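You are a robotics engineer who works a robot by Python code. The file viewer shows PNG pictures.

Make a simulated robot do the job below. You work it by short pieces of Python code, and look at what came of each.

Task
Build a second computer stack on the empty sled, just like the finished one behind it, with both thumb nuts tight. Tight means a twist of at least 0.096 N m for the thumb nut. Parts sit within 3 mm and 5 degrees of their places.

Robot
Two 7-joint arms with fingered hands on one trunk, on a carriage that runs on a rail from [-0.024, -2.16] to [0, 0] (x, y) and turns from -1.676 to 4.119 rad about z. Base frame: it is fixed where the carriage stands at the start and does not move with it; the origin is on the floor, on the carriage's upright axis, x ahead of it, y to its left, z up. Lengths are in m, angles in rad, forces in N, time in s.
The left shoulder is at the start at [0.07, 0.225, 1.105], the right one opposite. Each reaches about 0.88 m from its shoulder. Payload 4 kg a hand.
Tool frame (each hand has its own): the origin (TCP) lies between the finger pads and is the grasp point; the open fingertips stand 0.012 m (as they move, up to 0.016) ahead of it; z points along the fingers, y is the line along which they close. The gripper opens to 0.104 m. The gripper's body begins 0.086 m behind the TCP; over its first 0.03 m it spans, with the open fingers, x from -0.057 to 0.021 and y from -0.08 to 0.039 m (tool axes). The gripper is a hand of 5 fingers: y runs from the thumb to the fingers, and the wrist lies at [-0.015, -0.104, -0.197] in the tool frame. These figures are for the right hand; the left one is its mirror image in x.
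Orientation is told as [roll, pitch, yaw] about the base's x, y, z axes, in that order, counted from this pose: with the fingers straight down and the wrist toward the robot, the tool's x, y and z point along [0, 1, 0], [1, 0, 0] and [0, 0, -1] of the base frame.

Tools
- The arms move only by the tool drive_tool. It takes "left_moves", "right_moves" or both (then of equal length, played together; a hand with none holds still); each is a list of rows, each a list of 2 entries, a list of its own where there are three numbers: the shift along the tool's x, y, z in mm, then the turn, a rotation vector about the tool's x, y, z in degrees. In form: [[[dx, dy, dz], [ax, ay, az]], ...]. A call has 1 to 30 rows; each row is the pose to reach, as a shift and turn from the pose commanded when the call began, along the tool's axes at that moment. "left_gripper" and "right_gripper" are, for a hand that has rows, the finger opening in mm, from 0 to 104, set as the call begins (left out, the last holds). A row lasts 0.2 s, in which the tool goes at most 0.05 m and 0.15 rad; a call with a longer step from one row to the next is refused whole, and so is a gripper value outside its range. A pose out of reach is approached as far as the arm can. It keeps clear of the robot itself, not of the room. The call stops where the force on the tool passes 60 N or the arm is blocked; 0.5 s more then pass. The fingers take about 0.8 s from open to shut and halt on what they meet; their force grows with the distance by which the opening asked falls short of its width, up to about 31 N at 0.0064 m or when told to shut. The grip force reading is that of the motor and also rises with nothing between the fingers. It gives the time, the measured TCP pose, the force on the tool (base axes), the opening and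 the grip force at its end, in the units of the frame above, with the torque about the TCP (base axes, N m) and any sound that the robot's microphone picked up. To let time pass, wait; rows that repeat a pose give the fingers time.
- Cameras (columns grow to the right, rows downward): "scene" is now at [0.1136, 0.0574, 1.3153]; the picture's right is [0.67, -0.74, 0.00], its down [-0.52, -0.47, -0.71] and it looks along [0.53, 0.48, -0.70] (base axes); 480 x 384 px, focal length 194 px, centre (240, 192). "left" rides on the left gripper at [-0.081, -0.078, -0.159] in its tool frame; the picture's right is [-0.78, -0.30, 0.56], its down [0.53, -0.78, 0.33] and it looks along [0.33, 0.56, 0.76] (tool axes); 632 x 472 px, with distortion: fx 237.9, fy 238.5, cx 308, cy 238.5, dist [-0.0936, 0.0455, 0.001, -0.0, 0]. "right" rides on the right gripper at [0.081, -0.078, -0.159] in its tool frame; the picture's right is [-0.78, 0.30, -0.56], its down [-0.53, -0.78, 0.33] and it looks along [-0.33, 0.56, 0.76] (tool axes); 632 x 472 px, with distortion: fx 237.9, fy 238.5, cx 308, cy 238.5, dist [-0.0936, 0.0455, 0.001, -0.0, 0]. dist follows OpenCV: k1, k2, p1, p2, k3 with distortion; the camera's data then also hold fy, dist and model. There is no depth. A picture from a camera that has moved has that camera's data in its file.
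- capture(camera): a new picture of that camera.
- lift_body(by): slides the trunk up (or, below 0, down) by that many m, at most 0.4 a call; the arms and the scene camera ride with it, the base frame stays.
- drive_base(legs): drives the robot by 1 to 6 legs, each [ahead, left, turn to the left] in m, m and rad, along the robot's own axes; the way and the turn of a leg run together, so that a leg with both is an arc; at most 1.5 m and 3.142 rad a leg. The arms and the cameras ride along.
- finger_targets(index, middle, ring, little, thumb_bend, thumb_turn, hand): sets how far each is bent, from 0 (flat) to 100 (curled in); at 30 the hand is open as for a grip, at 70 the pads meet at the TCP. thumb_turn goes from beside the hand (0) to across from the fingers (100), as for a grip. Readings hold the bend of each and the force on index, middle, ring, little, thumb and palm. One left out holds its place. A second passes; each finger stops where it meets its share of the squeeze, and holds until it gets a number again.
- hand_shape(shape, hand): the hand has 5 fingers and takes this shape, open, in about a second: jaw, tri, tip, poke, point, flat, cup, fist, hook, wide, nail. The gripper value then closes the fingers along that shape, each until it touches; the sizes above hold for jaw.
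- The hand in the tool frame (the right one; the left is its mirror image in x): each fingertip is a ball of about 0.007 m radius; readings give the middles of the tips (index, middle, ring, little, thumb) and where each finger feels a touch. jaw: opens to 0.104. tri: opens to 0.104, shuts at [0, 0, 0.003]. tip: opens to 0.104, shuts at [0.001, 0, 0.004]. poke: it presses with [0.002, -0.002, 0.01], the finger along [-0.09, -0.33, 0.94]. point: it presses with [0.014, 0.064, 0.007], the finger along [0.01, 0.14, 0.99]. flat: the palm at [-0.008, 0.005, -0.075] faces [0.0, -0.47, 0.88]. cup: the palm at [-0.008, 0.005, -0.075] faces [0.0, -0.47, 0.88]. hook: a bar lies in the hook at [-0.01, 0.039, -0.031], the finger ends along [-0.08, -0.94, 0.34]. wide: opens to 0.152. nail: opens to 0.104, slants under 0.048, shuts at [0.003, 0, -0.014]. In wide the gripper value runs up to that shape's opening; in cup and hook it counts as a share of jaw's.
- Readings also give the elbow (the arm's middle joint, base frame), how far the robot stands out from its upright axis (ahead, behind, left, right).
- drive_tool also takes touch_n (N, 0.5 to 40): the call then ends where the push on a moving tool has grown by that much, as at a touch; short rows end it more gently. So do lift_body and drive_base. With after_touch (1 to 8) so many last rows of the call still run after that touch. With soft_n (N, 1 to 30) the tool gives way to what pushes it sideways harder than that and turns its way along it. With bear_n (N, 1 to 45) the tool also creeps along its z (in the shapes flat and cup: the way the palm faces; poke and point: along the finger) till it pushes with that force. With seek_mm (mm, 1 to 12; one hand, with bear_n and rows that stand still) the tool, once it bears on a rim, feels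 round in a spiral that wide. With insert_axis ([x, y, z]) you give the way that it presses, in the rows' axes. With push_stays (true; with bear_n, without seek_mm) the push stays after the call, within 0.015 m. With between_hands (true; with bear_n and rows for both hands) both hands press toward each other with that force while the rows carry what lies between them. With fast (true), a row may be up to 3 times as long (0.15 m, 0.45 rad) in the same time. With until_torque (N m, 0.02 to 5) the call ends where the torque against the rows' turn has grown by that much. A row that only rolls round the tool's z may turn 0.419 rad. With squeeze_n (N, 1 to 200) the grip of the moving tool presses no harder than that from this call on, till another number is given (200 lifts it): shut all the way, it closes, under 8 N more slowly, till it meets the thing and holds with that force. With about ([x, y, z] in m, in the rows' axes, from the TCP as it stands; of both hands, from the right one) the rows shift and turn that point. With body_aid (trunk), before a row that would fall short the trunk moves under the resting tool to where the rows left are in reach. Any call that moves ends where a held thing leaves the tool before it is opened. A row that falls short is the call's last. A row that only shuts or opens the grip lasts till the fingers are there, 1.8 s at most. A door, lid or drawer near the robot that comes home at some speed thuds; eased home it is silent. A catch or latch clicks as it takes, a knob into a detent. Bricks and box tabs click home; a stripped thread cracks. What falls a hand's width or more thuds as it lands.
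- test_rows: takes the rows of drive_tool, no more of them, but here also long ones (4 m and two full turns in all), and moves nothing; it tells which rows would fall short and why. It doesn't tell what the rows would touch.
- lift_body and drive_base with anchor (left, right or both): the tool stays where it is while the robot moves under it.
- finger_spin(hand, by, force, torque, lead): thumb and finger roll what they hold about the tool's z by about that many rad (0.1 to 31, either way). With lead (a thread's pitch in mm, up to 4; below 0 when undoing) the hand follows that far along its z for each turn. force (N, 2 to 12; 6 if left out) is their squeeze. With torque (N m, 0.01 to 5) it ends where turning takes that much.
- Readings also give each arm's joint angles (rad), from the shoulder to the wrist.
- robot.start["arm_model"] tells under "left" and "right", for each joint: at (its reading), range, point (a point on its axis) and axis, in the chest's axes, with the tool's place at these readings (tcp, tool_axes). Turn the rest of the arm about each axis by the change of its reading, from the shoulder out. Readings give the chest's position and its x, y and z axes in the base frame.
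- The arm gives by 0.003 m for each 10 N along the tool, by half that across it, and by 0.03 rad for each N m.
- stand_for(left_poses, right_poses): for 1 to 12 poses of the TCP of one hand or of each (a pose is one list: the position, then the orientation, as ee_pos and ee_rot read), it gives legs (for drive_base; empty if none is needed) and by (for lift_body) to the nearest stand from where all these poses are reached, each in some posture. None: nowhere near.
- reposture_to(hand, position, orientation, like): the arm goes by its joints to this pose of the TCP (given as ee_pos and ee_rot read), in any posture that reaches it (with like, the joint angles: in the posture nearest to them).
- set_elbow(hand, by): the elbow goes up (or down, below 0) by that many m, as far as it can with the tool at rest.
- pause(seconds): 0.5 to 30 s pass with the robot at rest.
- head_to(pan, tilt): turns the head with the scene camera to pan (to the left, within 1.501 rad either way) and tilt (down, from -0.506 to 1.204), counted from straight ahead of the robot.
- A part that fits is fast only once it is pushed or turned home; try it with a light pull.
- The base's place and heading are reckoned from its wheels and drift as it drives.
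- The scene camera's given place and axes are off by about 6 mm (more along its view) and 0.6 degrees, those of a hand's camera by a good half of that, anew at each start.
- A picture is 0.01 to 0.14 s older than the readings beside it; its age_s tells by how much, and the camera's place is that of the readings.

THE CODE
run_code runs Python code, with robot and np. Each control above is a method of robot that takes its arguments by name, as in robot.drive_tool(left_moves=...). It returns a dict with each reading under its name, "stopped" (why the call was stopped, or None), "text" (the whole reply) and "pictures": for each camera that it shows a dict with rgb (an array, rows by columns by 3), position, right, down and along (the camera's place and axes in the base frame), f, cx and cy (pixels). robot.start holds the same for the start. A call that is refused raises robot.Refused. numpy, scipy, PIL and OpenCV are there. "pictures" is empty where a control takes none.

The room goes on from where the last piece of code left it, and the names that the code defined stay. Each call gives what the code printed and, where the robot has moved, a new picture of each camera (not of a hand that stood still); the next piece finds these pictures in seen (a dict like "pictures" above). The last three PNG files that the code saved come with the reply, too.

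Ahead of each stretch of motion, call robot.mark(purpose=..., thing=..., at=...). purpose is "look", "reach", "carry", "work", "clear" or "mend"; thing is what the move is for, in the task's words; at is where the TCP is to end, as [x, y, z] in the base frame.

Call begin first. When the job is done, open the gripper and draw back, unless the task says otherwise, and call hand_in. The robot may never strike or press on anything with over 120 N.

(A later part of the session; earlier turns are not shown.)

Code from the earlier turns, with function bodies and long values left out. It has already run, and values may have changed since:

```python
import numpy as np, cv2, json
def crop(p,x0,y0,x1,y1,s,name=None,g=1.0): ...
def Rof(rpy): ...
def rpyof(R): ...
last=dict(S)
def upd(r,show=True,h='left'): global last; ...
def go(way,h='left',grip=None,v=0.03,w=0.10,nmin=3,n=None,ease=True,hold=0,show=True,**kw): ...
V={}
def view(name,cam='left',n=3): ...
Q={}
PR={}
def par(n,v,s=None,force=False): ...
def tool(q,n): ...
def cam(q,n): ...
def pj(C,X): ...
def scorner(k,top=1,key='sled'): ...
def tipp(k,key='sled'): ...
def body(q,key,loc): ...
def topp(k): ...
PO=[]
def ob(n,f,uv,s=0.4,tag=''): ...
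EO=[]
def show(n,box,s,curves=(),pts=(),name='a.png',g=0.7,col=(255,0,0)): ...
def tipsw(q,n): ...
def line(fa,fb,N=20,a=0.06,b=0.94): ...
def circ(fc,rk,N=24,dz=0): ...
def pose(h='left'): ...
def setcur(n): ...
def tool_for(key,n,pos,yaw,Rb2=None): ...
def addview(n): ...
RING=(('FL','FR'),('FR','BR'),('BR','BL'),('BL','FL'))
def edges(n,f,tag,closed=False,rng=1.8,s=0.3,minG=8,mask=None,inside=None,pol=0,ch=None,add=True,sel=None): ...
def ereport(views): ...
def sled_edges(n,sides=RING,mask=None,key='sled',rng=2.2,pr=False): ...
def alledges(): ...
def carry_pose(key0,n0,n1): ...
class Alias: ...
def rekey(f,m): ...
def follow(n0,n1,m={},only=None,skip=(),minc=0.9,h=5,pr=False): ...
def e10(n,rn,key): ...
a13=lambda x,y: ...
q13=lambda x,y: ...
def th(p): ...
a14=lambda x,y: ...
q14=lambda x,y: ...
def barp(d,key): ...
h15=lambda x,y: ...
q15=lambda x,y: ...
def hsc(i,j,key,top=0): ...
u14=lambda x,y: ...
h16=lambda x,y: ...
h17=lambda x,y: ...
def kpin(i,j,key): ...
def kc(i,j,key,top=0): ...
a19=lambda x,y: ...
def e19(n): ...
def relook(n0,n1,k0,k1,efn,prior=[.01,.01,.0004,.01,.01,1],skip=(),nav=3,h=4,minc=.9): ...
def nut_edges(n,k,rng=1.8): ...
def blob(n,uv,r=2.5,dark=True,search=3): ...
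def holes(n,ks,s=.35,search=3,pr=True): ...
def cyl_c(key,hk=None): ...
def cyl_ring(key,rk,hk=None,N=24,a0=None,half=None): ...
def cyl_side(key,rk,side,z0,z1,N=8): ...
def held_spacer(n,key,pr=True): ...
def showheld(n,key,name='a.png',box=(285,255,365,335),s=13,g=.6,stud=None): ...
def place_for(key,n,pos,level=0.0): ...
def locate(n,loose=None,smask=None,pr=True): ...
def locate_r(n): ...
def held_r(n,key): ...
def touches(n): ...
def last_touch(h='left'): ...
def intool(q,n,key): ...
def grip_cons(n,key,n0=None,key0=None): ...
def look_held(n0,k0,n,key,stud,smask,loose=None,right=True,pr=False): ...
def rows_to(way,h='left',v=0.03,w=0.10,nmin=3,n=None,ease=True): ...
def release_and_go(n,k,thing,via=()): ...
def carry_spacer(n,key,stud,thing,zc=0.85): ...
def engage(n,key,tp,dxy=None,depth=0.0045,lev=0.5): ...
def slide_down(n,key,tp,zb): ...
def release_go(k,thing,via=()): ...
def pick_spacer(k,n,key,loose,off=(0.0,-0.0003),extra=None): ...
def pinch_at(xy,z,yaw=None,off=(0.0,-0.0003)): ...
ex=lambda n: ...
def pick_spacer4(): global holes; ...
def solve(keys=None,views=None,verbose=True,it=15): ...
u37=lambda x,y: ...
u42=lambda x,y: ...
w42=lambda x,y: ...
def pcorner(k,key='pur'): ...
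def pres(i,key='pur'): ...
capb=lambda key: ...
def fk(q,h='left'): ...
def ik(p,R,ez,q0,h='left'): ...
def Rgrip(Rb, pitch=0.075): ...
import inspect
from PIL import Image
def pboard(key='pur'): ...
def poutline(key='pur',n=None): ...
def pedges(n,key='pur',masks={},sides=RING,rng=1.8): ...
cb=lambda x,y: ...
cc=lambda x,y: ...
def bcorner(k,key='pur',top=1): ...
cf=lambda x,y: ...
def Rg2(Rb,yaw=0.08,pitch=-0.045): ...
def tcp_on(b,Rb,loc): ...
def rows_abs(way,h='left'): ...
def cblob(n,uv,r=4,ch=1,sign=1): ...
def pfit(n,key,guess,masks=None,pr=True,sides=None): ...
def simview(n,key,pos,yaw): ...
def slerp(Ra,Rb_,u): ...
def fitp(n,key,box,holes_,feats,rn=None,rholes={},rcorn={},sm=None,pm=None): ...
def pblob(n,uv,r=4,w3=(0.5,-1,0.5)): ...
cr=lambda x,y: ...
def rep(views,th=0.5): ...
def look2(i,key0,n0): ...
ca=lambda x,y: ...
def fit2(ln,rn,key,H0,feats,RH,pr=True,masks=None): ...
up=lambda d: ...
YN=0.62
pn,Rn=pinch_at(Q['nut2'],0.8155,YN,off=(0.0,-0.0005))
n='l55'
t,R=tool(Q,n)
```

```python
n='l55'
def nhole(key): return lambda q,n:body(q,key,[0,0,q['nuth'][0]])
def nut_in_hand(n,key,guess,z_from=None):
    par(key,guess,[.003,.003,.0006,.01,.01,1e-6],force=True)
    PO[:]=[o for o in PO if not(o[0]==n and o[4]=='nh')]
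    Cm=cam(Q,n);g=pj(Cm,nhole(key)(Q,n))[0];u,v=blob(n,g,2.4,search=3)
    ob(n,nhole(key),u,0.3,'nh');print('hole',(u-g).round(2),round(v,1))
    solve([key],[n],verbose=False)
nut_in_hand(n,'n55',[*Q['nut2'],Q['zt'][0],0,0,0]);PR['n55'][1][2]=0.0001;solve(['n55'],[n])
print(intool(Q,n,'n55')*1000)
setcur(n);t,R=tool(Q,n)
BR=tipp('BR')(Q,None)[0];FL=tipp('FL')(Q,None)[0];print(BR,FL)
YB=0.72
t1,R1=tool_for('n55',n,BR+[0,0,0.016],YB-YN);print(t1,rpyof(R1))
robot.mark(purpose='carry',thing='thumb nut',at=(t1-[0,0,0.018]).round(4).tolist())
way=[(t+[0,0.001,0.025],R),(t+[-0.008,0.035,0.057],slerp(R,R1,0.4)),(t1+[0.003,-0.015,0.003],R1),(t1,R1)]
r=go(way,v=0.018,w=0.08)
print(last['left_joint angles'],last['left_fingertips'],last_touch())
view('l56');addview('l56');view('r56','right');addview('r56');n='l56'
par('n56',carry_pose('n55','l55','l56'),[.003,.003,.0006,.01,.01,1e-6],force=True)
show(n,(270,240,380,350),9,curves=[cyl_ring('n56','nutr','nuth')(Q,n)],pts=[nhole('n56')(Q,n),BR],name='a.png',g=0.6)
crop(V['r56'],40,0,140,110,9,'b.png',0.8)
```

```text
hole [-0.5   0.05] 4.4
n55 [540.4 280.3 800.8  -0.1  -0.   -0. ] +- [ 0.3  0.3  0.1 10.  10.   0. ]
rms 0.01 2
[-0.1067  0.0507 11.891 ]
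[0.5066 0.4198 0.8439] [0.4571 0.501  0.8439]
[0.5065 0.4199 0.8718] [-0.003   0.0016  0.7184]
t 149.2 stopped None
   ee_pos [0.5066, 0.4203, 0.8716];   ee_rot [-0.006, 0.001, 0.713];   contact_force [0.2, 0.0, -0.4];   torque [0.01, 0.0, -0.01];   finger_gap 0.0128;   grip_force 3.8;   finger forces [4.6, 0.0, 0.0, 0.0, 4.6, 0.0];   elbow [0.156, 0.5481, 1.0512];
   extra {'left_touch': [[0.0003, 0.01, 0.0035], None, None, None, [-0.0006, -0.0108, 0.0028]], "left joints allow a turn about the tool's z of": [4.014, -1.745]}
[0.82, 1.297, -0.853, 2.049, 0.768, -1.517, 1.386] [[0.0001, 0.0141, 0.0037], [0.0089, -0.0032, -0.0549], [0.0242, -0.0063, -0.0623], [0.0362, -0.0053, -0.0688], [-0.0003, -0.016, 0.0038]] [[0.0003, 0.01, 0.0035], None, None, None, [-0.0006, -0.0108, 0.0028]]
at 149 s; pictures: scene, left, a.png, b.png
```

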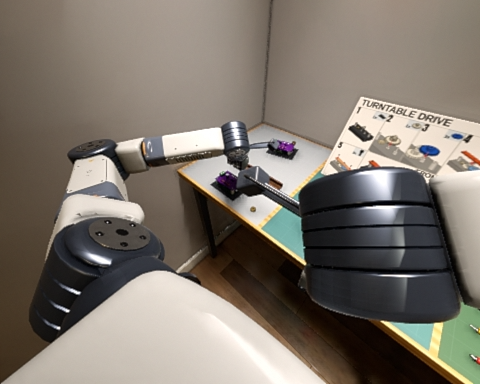

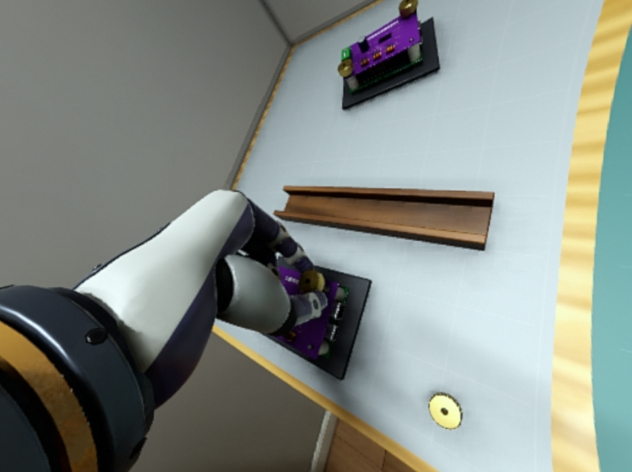

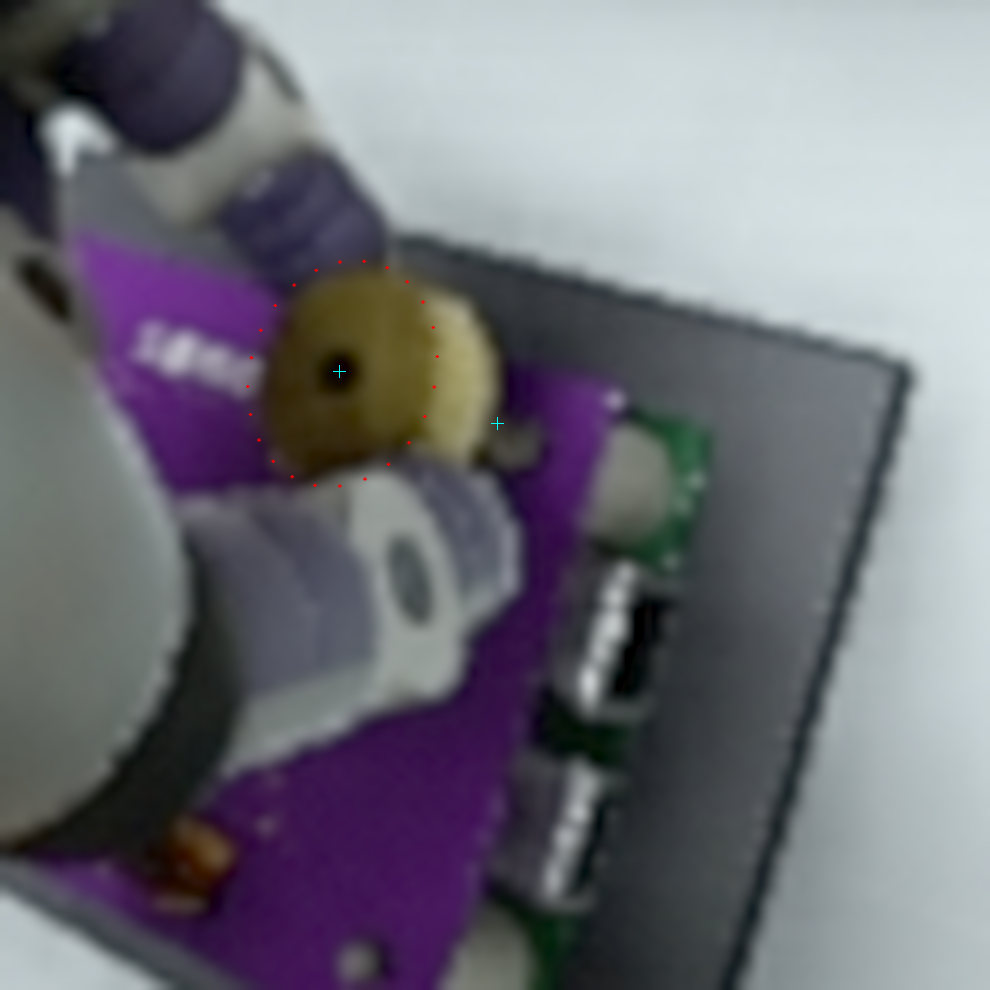

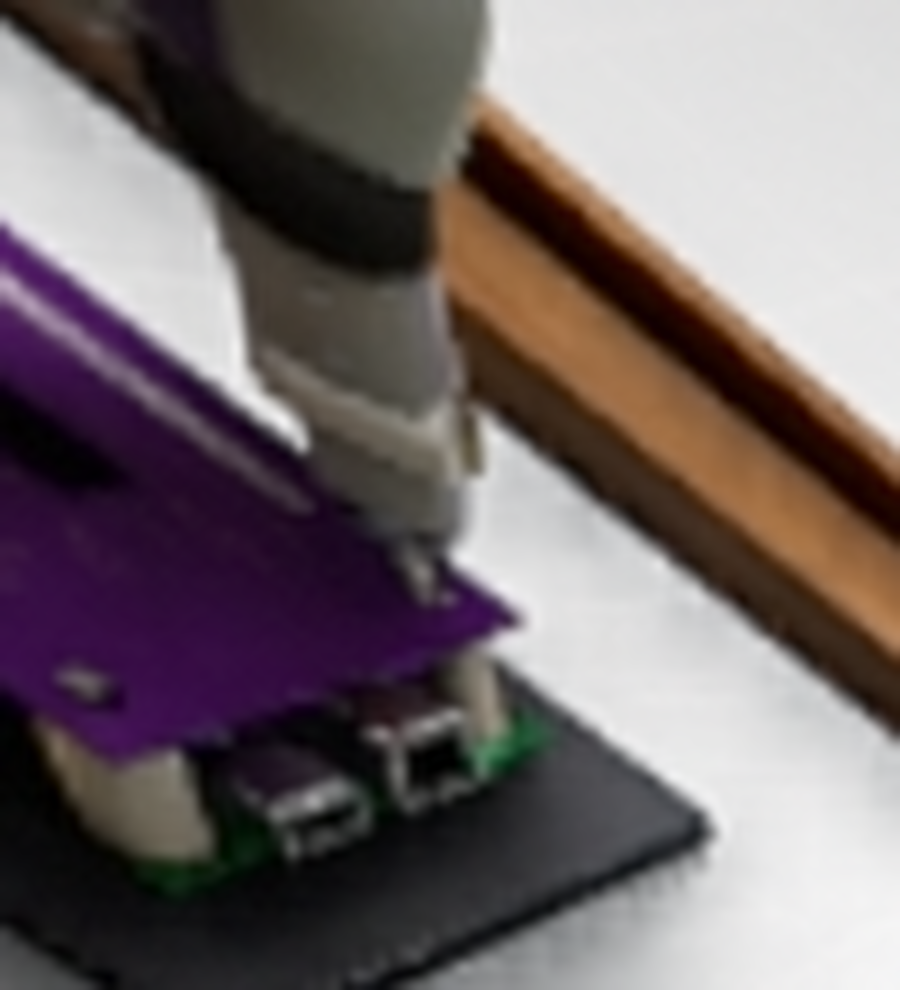

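```python
n='l56'
holes(n,['nut1']);solve(['v_'+n],[n],verbose=False)
for _ in range(2):
    sled_edges(n,[RING[1]]);sled_edges(n,[RING[0]],mask=lambda u:u[:,0]>318);sled_edges(n,[RING[2]],mask=lambda u:u[:,0]>320)
    solve(['v_'+n],[n],verbose=False)
print(Q['v_'+n]);ereport([n])
Image.fromarray(np.hstack([crop(V[k],290,262,336,304,11,None,0.6) for k in ('l54','l55','l56')])).save('a.png')
par('nlow',[0.0035],[.002],force=True)
def nring(key,hk,a0,half,N=14):
    def f(q,n):
        d=cam(q,n)[0]-q[key][:3];a=np.arctan2(d[1],d[0])-q[key][5]+a0+np.radians(np.linspace(-half,half,N));r=q['nutr'][0]
        return body(q,key,np.stack([r*np.cos(a),r*np.sin(a),0*a+q[hk][0]],1))
    return f
def nshow(n,key,box=(290,262,336,304),s=11): return show(n,box,s,curves=[cyl_ring(key,'nutr','nuth',36)(Q,n),nring(key,'nlow',0,80)(Q,n)],pts=[nhole(key)(Q,n)],name=None,g=0.6)
par('n54',[*Q['nut2'],Q['zt'][0],0,0,0],[.002,.002,1e-5,1e-4,1e-4,1e-6],force=True)
par('n56',carry_pose('n55','l55','l56'),[.003,.003,.0006,.01,.01,1e-6],force=True)
Image.fromarray(np.hstack([nshow('l'+k,'n'+k) for k in ('54','55','56')])).save('b.png')
```

```text
nut1 [-0.55  1.9 ] 17.5 | 
[ 0.0012 -0.0004 -0.001  -0.0003 -0.0006 -0.0002]
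l56 sFRBR 20 0.03 0.09 | l56 sFLFR 4 0.04 0.15 | l56 sBRBL 9 0.05 0.11 |
at 149 s; pictures: a.png, b.png
```

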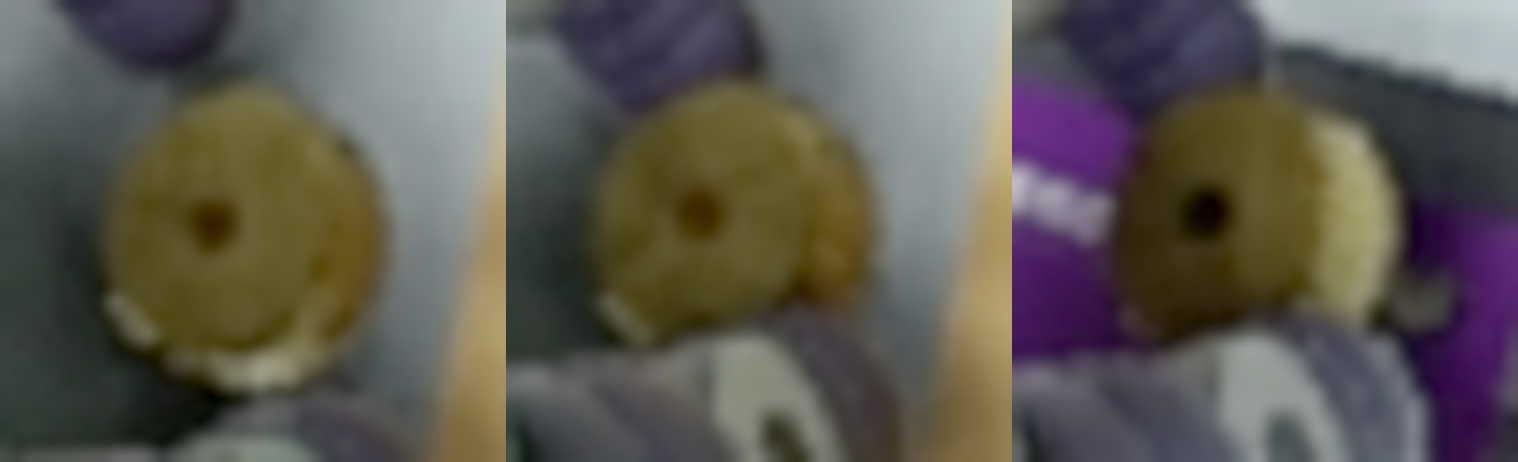

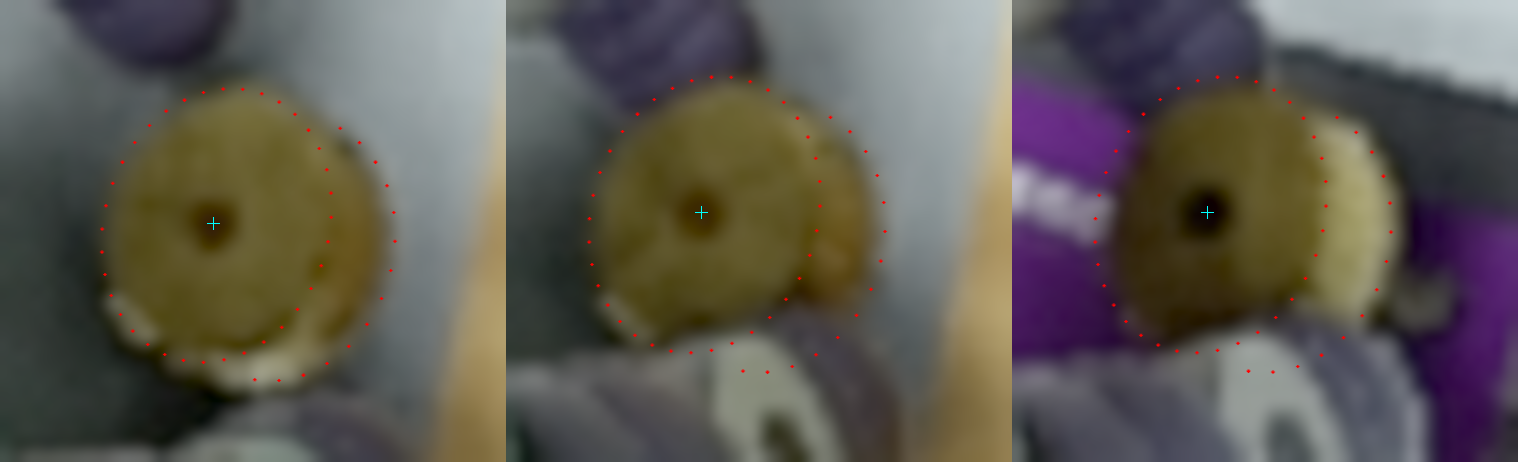

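```python
def nedges(n,key,mask=None,ch=(0,1,-1),rng=2.2):
    a=edges(n,nring(key,'nuth',np.pi,80,N=18),'ntop',rng=rng,ch=ch,pol=-1,inside=nhole(key)(Q,n),minG=5,mask=mask)
    b_=edges(n,nring(key,'nlow',0,70,N=16),'nlow',rng=rng,ch=ch,pol=-1,inside=nhole(key)(Q,n),minG=5,mask=mask)
    return a,b_
def nprint(n):
    for o in EO:
        if o[0]==n and o[6] in('ntop','nlow'):
            uv=pj(cam(Q,n),o[1](Q,n)[o[2]]);c=pj(cam(Q,n),nhole('n'+n[1:])(Q,n))[0];d=(uv-c)/np.linalg.norm(uv-c,axis=1)[:,None]
            print(n,o[6],dict(zip(o[2].tolist(),((o[3]-uv)*d).sum(1).round(1).tolist())))
for k in ('54','55','56'):
    print(k,nedges('l'+k,'n'+k));nprint('l'+k)
    Cm=cam(Q,'l'+k);g=pj(Cm,nhole('n'+k)(Q,'l'+k))[0];print(blob('l'+k,g,2.4)[0]-g)
ims=[]
for k in ('54','55','56'):
    f=V['l'+k]['f32'];c=(f[...,1]-f[...,2]);c=np.clip(c*1.6+110,0,255)
    ims.append(crop(np.dstack([c]*3),290,262,336,304,11))
Image.fromarray(np.hstack(ims)).save('a.png')
```

```text
54 ((18, -0.46, 0.39), (16, -0.57, 0.48))
l54 ntop {0: 0.0, 1: -0.5, 2: -0.7, 3: -0.7, 4: -0.9, 5: -0.8, 6: -0.9, 7: -0.8, 8: -0.5, 9: -0.5, 10: -0.7, 11: -0.7, 12: -0.7, 13: -0.5, 14: -0.1, 15: 0.3, 16: 0.3, 17: 0.1}
l54 nlow {0: 0.4, 1: 0.2, 2: -0.2, 3: -0.2, 4: -0.1, 5: -0.2, 6: -0.7, 7: -0.9, 8: -0.9, 9: -0.7, 10: -0.7, 11: -0.9, 12: -0.8, 13: -1.1, 14: -1.1, 15: -1.3}
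[0.05 0.1 ]
55 ((18, -0.57, 0.48), (10, -0.7, 0.22))
l55 ntop {0: -0.6, 1: -0.8, 2: -0.9, 3: -1.1, 4: -1.2, 5: -1.0, 6: -0.9, 7: -0.6, 8: -0.6, 9: -0.7, 10: -0.8, 11: -0.6, 12: -0.8, 13: -0.5, 14: -0.4, 15: 0.2, 16: 0.4, 17: 0.6}
l55 nlow {6: -0.1, 7: -0.6, 8: -0.8, 9: -0.7, 10: -0.7, 11: -0.7, 12: -0.7, 13: -0.9, 14: -0.9, 15: -0.9}
[0. 0.]
56 ((18, -0.82, 0.38), (11, -0.07, 0.3))
l56 ntop {0: -0.8, 1: -1.0, 2: -1.2, 3: -1.2, 4: -1.2, 5: -1.4, 6: -0.9, 7: -0.9, 8: -1.0, 9: -0.9, 10: -1.3, 11: -0.8, 12: -0.5, 13: -0.4, 14: -0.5, 15: -0.4, 16: -0.2, 17: -0.1}
l56 nlow {5: -0.5, 6: 0.0, 7: -0.3, 8: -0.1, 9: 0.4, 10: 0.5, 11: 0.2, 12: -0.2, 13: -0.2, 14: -0.3, 15: -0.3}
[ 0.3  -0.15]
at 149 s; pictures: a.png
```

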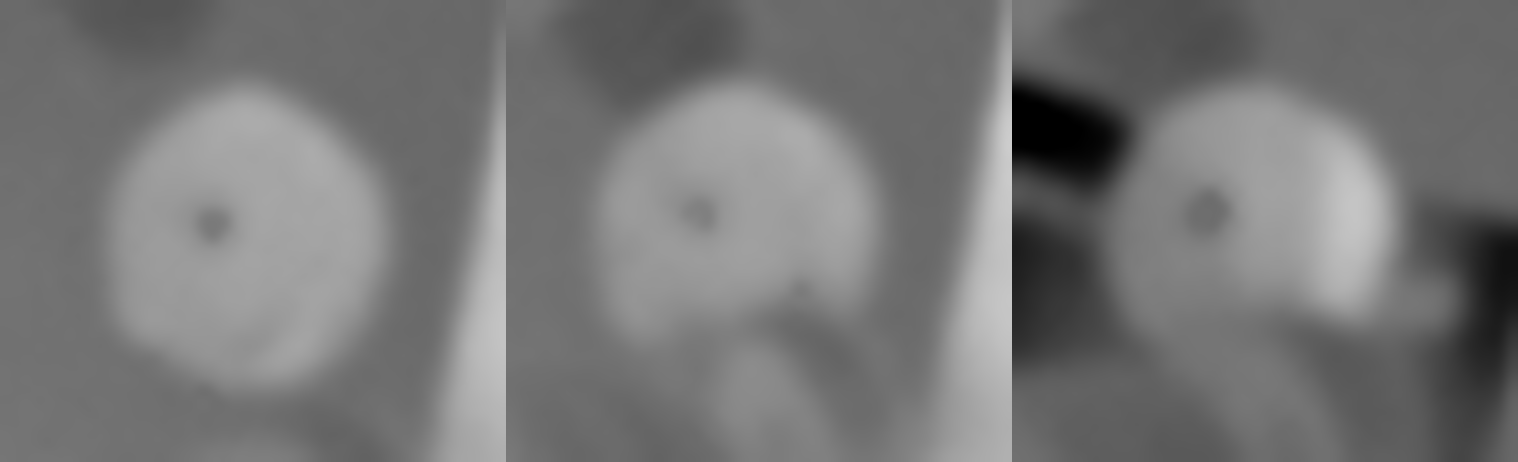

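```python
EO[:]=[o for o in EO if o[6] not in('ntop','nlow')]
def nut_track(n,key,n0,key0):
    par(key,carry_pose(key0,n0,n),[.003,.003,.0001,.002,.002,1e-6],force=True)
    PO[:]=[o for o in PO if not(o[0]==n and o[4]=='nh')]
    Cm=cam(Q,n);g=pj(Cm,nhole(key)(Q,n))[0];u,v=blob(n,g,2.4,search=3)
    ob(n,nhole(key),u,0.3,'nh');print('hole',(u-g).round(2),round(v,1))
    solve([key],[n],verbose=False)
def loc_stack(n,loose=('nut1',),mF=lambda u:u[:,0]>318,mB=lambda u:u[:,0]>325):
    if loose: holes(n,list(loose));solve(['v_'+n],[n],verbose=False)
    for _ in range(2):
        sled_edges(n,[RING[1]]);sled_edges(n,[RING[0]],mask=mF);sled_edges(n,[RING[2]],mask=mB)
        solve(['v_'+n],[n],verbose=False)
    print((Q['v_'+n]*1000).round(1));ereport([n])
nut_track('l56','n56','l55','n55');print((Q['n56'][:3]-BR)*1000,Q['n56'][3:])
setcur('l56')
t,R=tool(Q,'l56');t1=t+(BR+[0,0,0.0015]-Q['n56'][:3]);R1=Rof([0,0,YB])
r=go([(t1+[0,0,0.005],R1),(t1,R1)],n=6)
view('l57');addview('l57');view('r57','right');addview('r57');n='l57'
loc_stack(n);nut_track(n,'n57','l56','n56');print((Q['n57'][:3]-BR)*1000,Q['n57'][3:],tool(Q,n)[0],rpyof(tool(Q,n)[1]))
show(n,(270,240,380,350),9,curves=[cyl_ring('n57','nutr','nuth')(Q,n)]+[line(scorner(a),scorner(b_))(Q,None) for a,b_ in RING[1:3]],pts=[nhole('n57')(Q,n),BR],name='a.png',g=0.6)
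crop(V['r57'],40,0,140,110,9,'b.png',0.8)
```

```text
hole [ 0.3  -0.15] 4.7
[ 0.8883 -0.8524 14.534 ] [-0.0026 -0.0024  0.0944]
t 150.6 stopped None
   ee_pos [0.507, 0.4192, 0.8584];   ee_rot [0.002, 0.002, 0.721];   contact_force [1.1, 0.8, 0.1];   torque [-0.03, 0.01, 0.02];   finger_gap 0.0128;   grip_force 3.3;   finger forces [4.5, 0.0, 0.0, 0.0, 4.7, 0.0];   elbow [0.1571, 0.5463, 1.0427];
   extra {'left_touch': [[-0.0002, 0.0101, 0.0035], None, None, None, [-0.0004, -0.0098, 0.003]], "left joints allow a turn about the tool's z of": [4.014, -1.745]}
nut1 [ 0.3 -1.4] 15.5 | 
[-0.6 -0.4 -0.8 -0.6  0.1 -1.8]
l57 sFRBR 20 0.03 0.11 | l57 sFLFR 2 -0.02 0.1 | l57 sBRBL 7 0.05 0.17 | 
hole [0. 0.] 4.5
[ 0.7152 -1.0442  1.7322] [0.0044 0.003  0.1013] [0.5071 0.4191 0.8575] [0.0024 0.0015 0.7196]
at 151 s; pictures: scene, left, a.png, b.png
```

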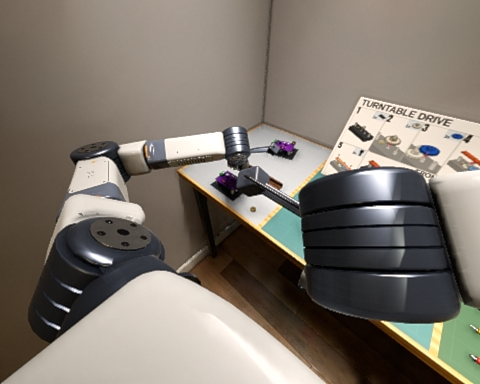

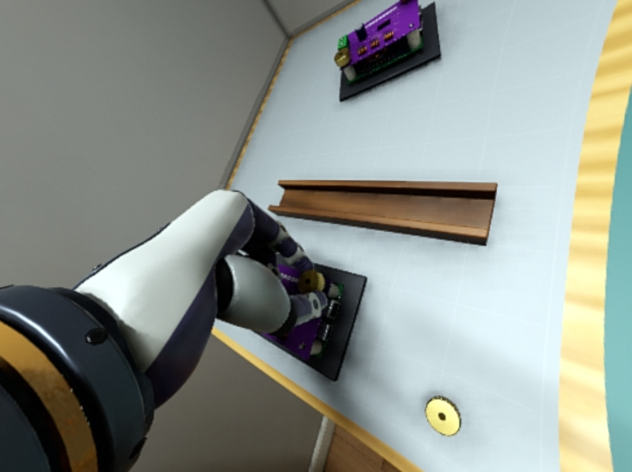

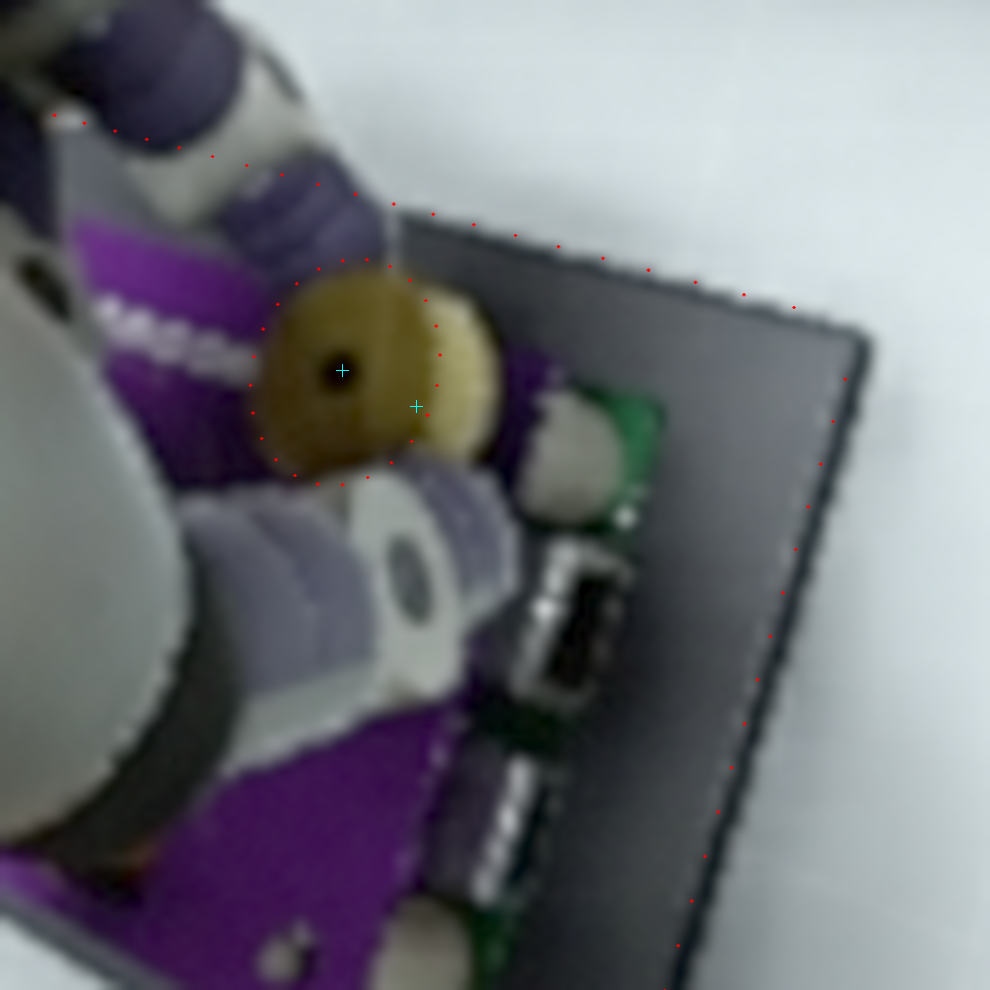

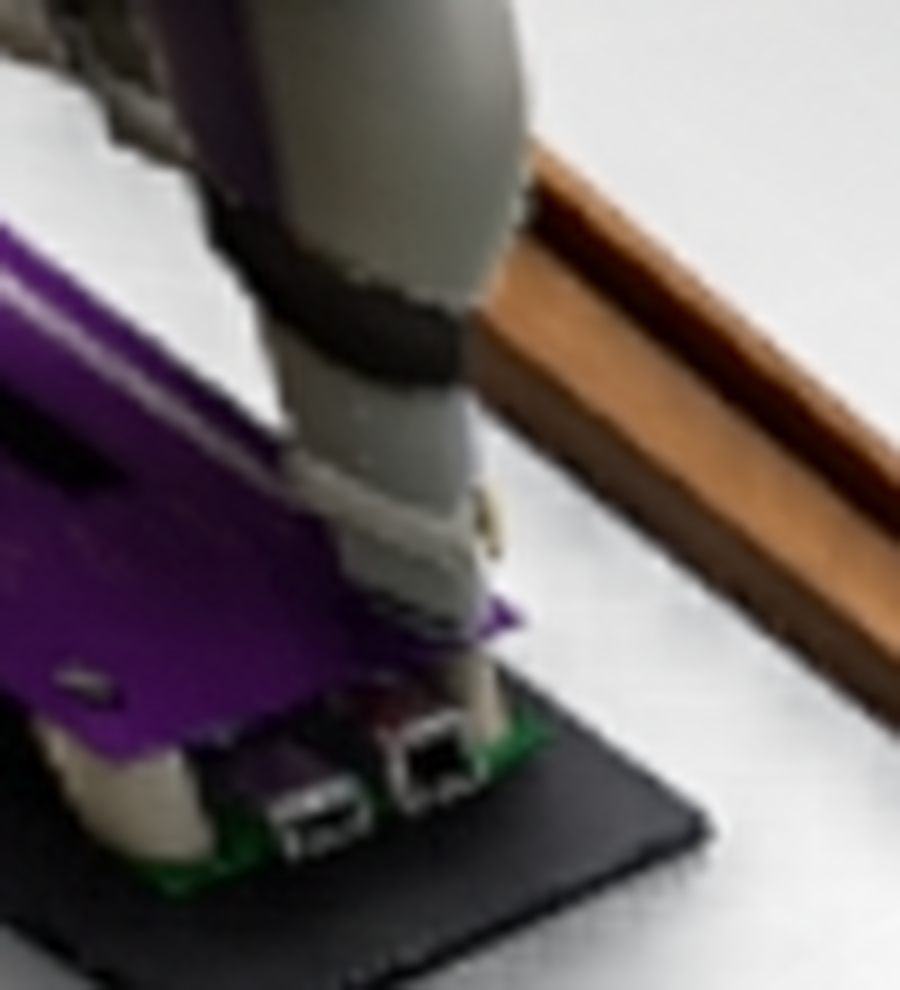

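```python
setcur('l57');t,R=tool(Q,'l57');d=BR+[0,0,0.0008]-Q['n57'][:3];d[:2]*=0.9
r=go([(t+d,R)],n=3)
view('l58');addview('l58');n='l58'
loc_stack(n);nut_track(n,'n58','l57','n57');e=(Q['n58'][:3]-BR)*1000;print(e,tool(Q,n)[0],rpyof(tool(Q,n)[1]))
if np.hypot(*e[:2])<0.8:
    robot.mark(purpose='work',thing='thumb nut',at=[0.5066,0.4198,0.8485])
    r=upd(robot.drive_tool(left_moves=[[[0,0,0],[0,0,0]]]*8,bear_n=2))
    print(last['left_fingertips'],last_touch())
    view('l59');addview('l59');view('r59','right');addview('r59');n='l59'
    loc_stack(n);nut_track(n,'n59','l58','n58');e=(Q['n59'][:3]-BR)*1000;print(e,tool(Q,n)[0],rpyof(tool(Q,n)[1]))
    show(n,(270,240,380,350),9,curves=[cyl_ring('n59','nutr','nuth')(Q,n)],pts=[nhole('n59')(Q,n),BR],name='a.png',g=0.6)
    crop(V['r59'],40,0,140,110,9,'b.png',0.8)
```

```text
t 151.2 stopped None
   ee_pos [0.5067, 0.4201, 0.8578];   ee_rot [0.005, 0.002, 0.721];   contact_force [0.6, 0.4, 0.0];   torque [0.0, -0.02, -0.04];   finger_gap 0.0128;   grip_force 4.1;   finger forces [4.5, 0.0, 0.0, 0.0, 4.6, 0.0];   elbow [0.1589, 0.549, 1.0487];
   extra {'left_touch': [[0.0001, 0.0094, 0.0044], None, None, None, [-0.001, -0.0097, 0.003]], "left joints allow a turn about the tool's z of": [4.014, -1.745]}
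nut1 [ 0.7  -0.75] 15.1 | 
[-0.3  0.  -0.4 -0.5 -0.4 -1.3]
l58 sFRBR 20 0.02 0.14 | l58 sFLFR 2 -0.08 0.0 | l58 sBRBL 7 0.04 0.05 | 
hole [0.   0.05] 4.3
[ 0.0865 -0.3024  1.5603] [0.5065 0.4198 0.8573] [0.0034 0.0014 0.7205]
t 153.0 stopped None
   ee_pos [0.5069, 0.4197, 0.8531];   ee_rot [0.005, 0.0, 0.721];   contact_force [0.6, -1.6, 2.6];   torque [0.03, -0.02, 0.02];   finger_gap 0.0126;   grip_force 3.7;   finger forces [5.0, 0.0, 0.1, 0.1, 5.0, 0.1];   elbow [0.1551, 0.5489, 1.0431];
   extra {'left_mean force': [0.46, -0.73, 0.24], 'left_touch': [[0.0004, 0.0102, 0.0037], None, None, None, [-0.0012, -0.0098, 0.0027]], 'right_mean force': [0.06, -0.05, -0.06], "left joints allow a turn about the tool's z of": [4.014, -1.745]}
[[0.0003, 0.0129, 0.0043], [0.0089, -0.0032, -0.0549], [0.0242, -0.0063, -0.0623], [0.0362, -0.0053, -0.0688], [-0.0003, -0.016, 0.0038]] [[0.0004, 0.0102, 0.0037], None, None, None, [-0.0012, -0.0098, 0.0027]]
nut1 [ 0.9  -0.75] 14.2 | 
[-0.5 -0.  -1.  -0.5 -0.4 -1.1]
l59 sFRBR 20 0.03 0.13 | l59 sFLFR 2 -0.04 0.05 | l59 sBRBL 6 0.04 0.06 | 
hole [-0.15  0.  ] 4.3
[ 0.0352 -0.4317 -3.6349] [0.5065 0.4195 0.8521] [0.0031 0.0004 0.7207]
at 153 s; pictures: scene, left, a.png, b.png
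```

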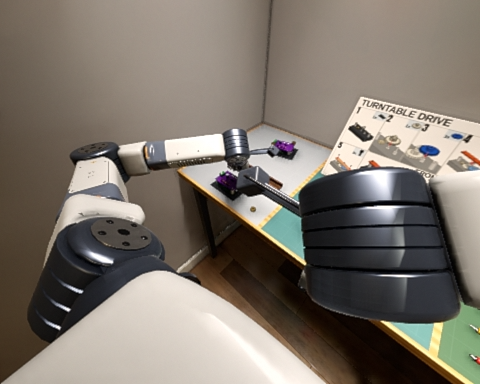

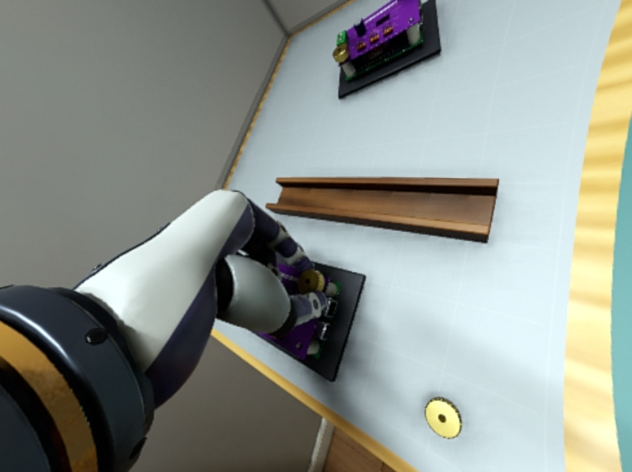

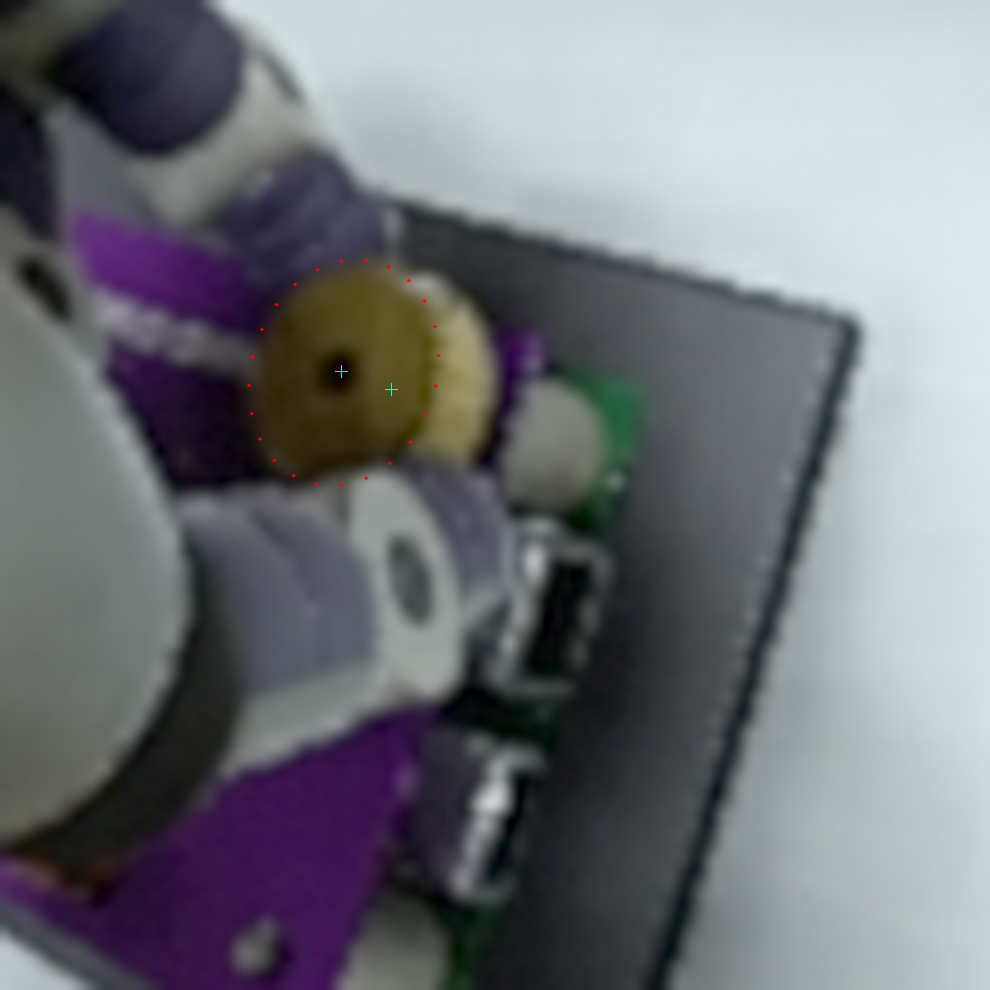

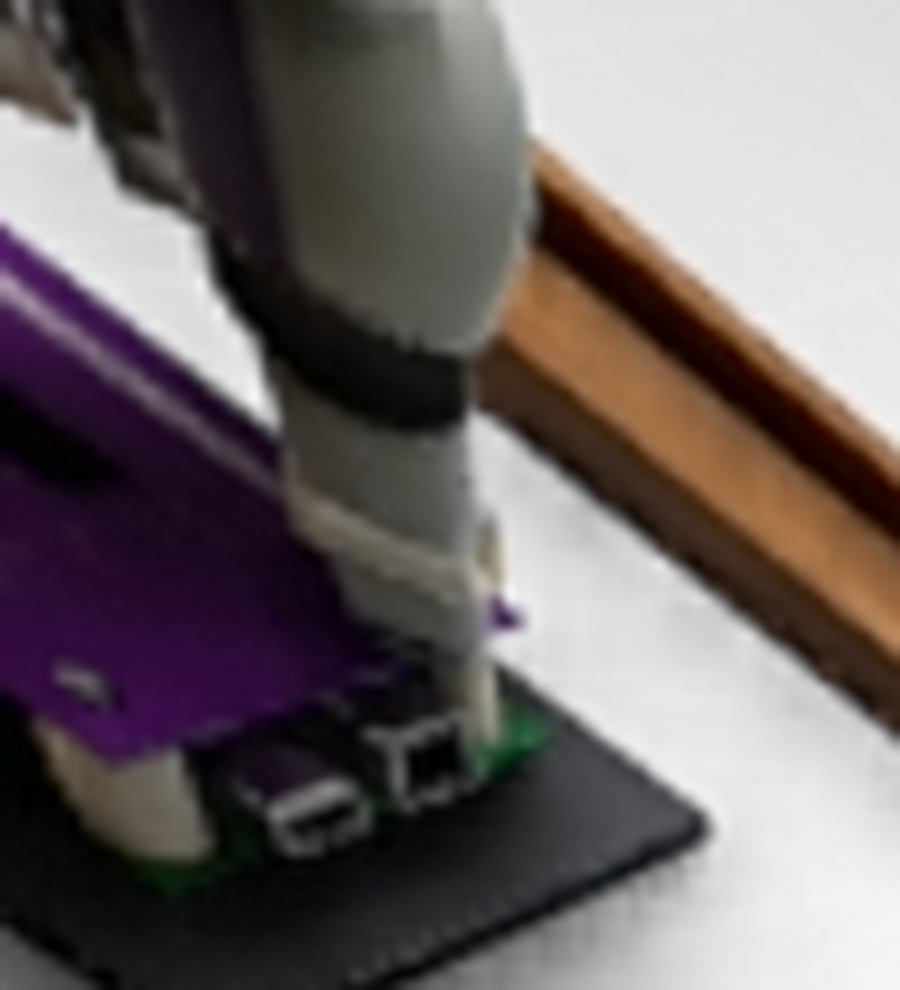

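```python
r=upd(robot.finger_spin(hand='left',by=6.28,force=6,torque=0.14,lead=0.7))
print(r['text'][:1200])
view('l60');addview('l60');view('r60','right');addview('r60');n='l60'
def nut_on(n,key,stud,z0):
    par(key,[stud[0],stud[1],z0,0,0,0],[.0002,.0002,.004,1e-4,1e-4,1e-6],force=True)
    PO[:]=[o for o in PO if not(o[0]==n and o[4]=='nh')]
    Cm=cam(Q,n);g=pj(Cm,nhole(key)(Q,n))[0];u,v=blob(n,g,2.4,search=4)
    ob(n,nhole(key),u,0.3,'nh');solve([key],[n],verbose=False)
    print('hole',(u-g).round(2),round(v,1),'res',(pj(cam(Q,n),nhole(key)(Q,n))[0]-u).round(2),'nut',(Q[key][:3]*1000).round(1),'tcp',(tool(Q,n)[0]*1000).round(1),rpyof(tool(Q,n)[1]))
nut_on('l59','n59',BR,0.8403)
loc_stack(n);nut_on(n,'n60',BR,0.8396)
show(n,(270,240,380,350),9,curves=[cyl_ring('n60','nutr','nuth')(Q,n)],pts=[nhole('n60')(Q,n),tipsw(Q,n)],name='a.png',g=0.6)
crop(V['r60'],40,0,140,110,9,'b.png',0.8)
```

```text
t 177.4 stopped None
   ee_pos [0.5064, 0.4206, 0.8511];   ee_rot [0.005, 0.002, 0.721];   contact_force [0.9, 0.1, 1.2];   torque [0.01, 0.01, 0.06];   finger_gap 0.0216;   grip_force 0.1;   finger forces [0.0, 0.1, 0.0, 0.1, 0.0, 0.0];   elbow [0.1551, 0.5489, 1.0431];
   extra {'fingers rolled': 6.283, 'strokes': 12}
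time_s: 177.4
left_ee_pos: [0.5064, 0.4206, 0.8511]
left_ee_rot: [0.005, 0.002, 0.721]
left_contact_force: [0.9, 0.1, 1.2]
left_torque: [0.01, 0.01, 0.06]
left_finger_gap: 0.0216
left_grip_force: 0.1
left_shape: tip
left_bend: [60.0, 93.0, 95.0, 97.0, 62.0, 100.0]
left_finger forces: [0.0, 0.1, 0.0, 0.1, 0.0, 0.0]
left_fingertips: [[0.0002, 0.019, 0.0036], [0.0076, -0.0018, -0.0473], [0.0235, -0.0065, -0.0556], [0.0359, -0.008, -0.0621], [0.0002, -0.0211, 0.0033]]
left_joint angles: [0.784, 1.288, -0.873, 2.04, 0.726, -1.494, 1.412]
left_elbow: [0.1551, 0.5489, 1.0431]
right_ee_pos: [0.3069, 0.0609, 1.0212]
right_ee_rot: [0.002, 0.001, -0.002]
right_contact_force: [-0.3, 0.0, -0.5]
right_torque: [0.0, 0.0, -0.02]
right_finger_gap: 0.1034
right_grip_force: 0.1
right_shape: jaw
right_bend: [30.0, 30.0, 30.0, 30.0, 30.0, 97.0]
right_finger forces: [0.1, 0.0, 0.1, 0.0, 0.0, 0.0]
right_fingertips: [[0.0062, 0.0572, 0.0026], [-0.0111, 0.0588, 0.0037], [-0.028, 0.059, -0.0001], [-0.0422, 0.0566, -0.0191], [-0.0001, -0.0594, 0.0028]]
right_joint angles: [2.213, 0.058, -1.553, 2.257, 1.578, -1.585, 2.201]
right_elbow: [0.3429, -0.2242, 1.3178]
trunk travel left (down, up): [-0.606, 0.334]
r
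hole [0.55 0.05] 4.3 res [-0.03  0.07] nut [506.7 419.8 839.6] tcp [506.5 419.5 852.1] [0.0031 0.0004 0.7207]
nut1 [-0.25 -0.7 ] 13.4 | 
[-0.  -0.5 -0.5 -0.7 -0.6 -0.9]
l60 sFRBR 20 0.03 0.13 | l60 sFLFR 1 -0.09 0.0 | l60 sBRBL 6 0.07 0.14 | 
hole [0.6  0.05] 4.3 res [-0.03  0.08] nut [506.7 419.8 838.8] tcp [506.2 419.8 850.5] [0.0027 0.0017 0.7206]
at 177 s; pictures: scene, left, a.png, b.png
```

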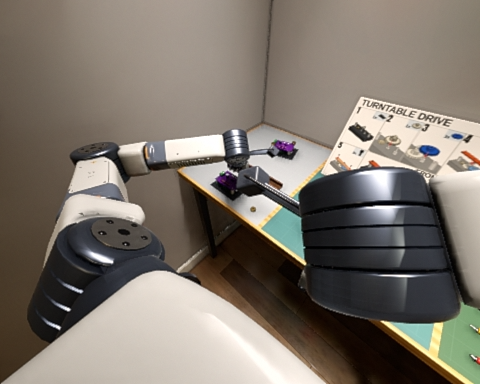

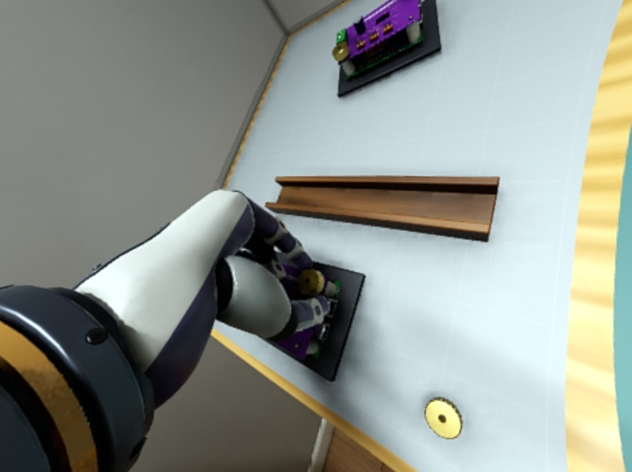

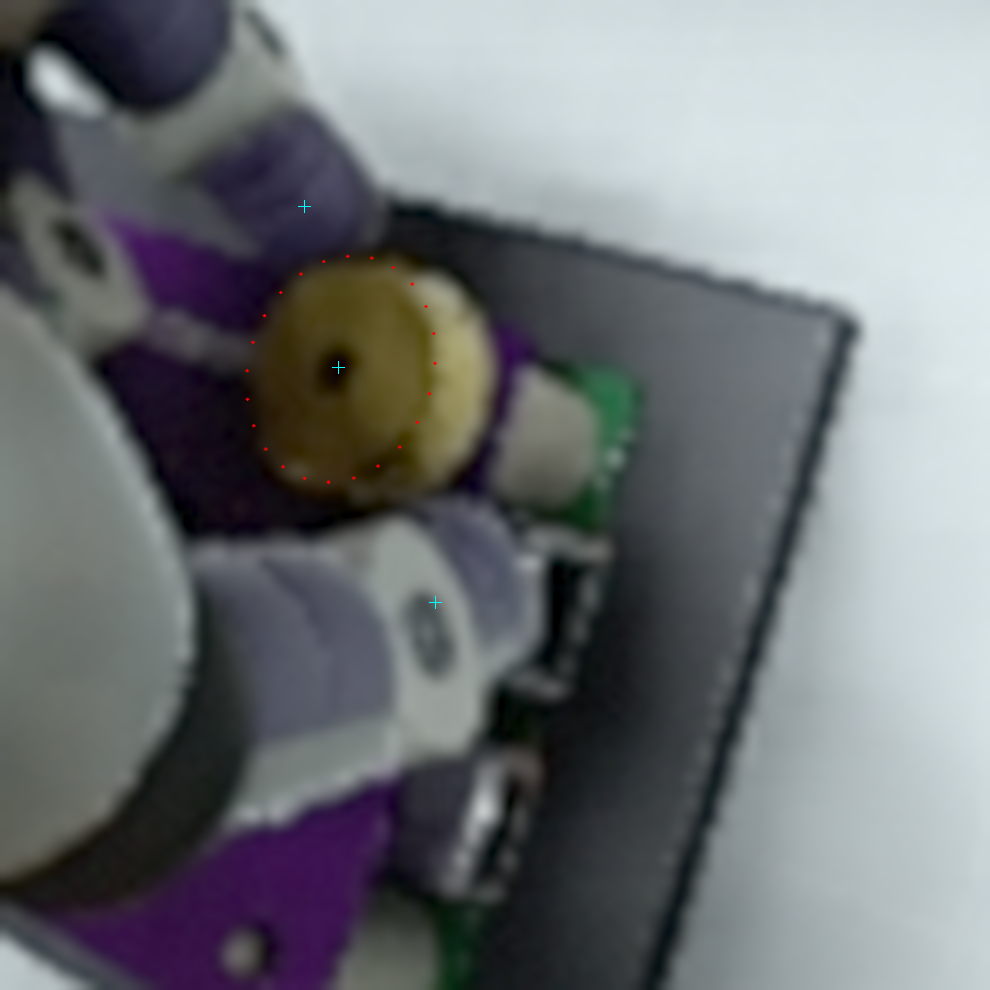

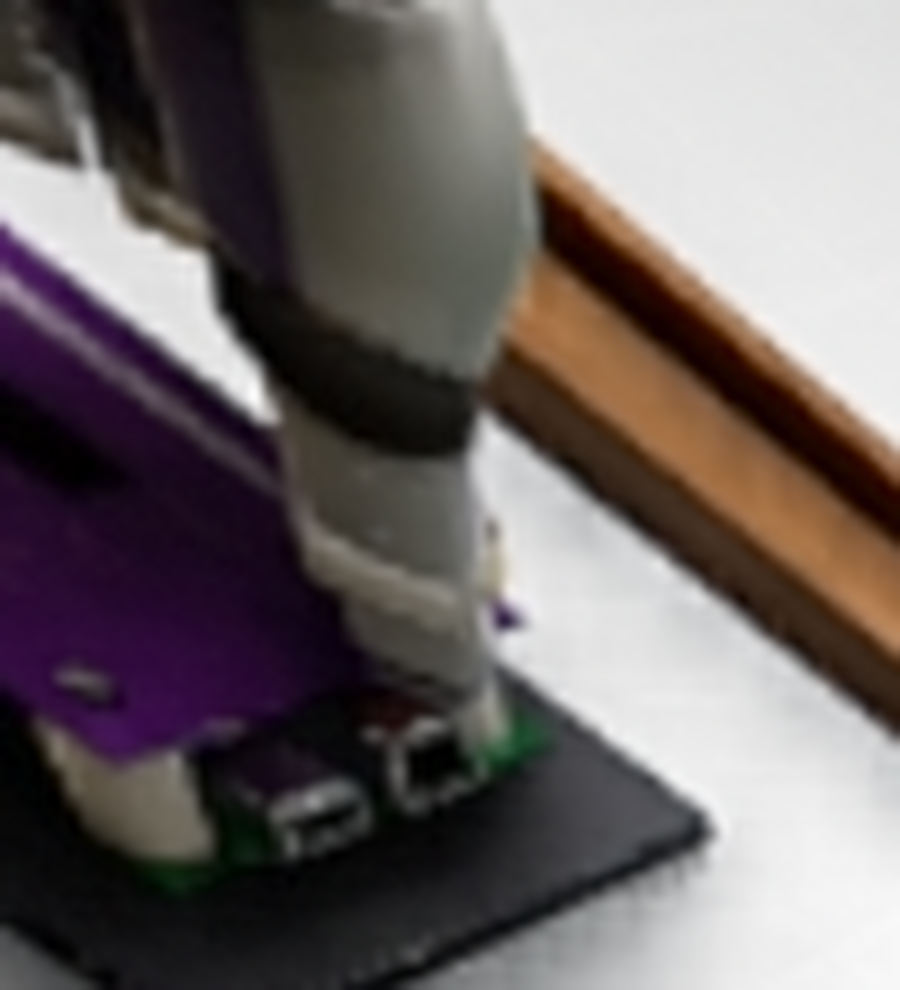

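```python
r=upd(robot.finger_spin(hand='left',by=15.7,force=6,torque=0.14,lead=0.5))
view('l61');addview('l61');view('r61','right');addview('r61');n='l61'
loc_stack(n);nut_on(n,'n61',BR,0.8372)
show(n,(270,240,380,350),9,curves=[cyl_ring('n61','nutr','nuth')(Q,n)],pts=[nhole('n61')(Q,n),tipsw(Q,n)],name='a.png',g=0.6)
crop(V['r61'],40,0,140,110,9,'b.png',0.8)
```

```text
t 228.9 stopped None
   ee_pos [0.5057, 0.4208, 0.8503];   ee_rot [0.005, 0.002, 0.721];   contact_force [1.1, 1.0, -0.2];   torque [0.03, 0.0, 0.01];   finger_gap 0.0175;   grip_force 0.0;   finger forces [0.0, 0.1, 0.0, 0.1, 0.0, 0.1];   elbow [0.1581, 0.5477, 1.0437];
   extra {'left_mean force': [0.24, -0.09, 0.1], 'right_mean force': [0.2, -0.04, 0.08], 'fingers rolled': 15.673, 'strokes': 25}
nut1 [ 0.6  -0.25] 13.2 | 
[-0.2 -0.1 -1.2 -0.6 -0.6 -1.1]
l61 sFRBR 20 0.03 0.12 | l61 sFLFR 1 -0.18 0.0 | l61 sBRBL 6 0.04 0.05 | 
hole [0.65 0.2 ] 4.4 res [-0.01  0.01] nut [506.6 419.8 836.3] tcp [505.8 420.  849.2] [0.0038 0.0015 0.7207]
at 229 s; pictures: scene, a.png, b.png
```

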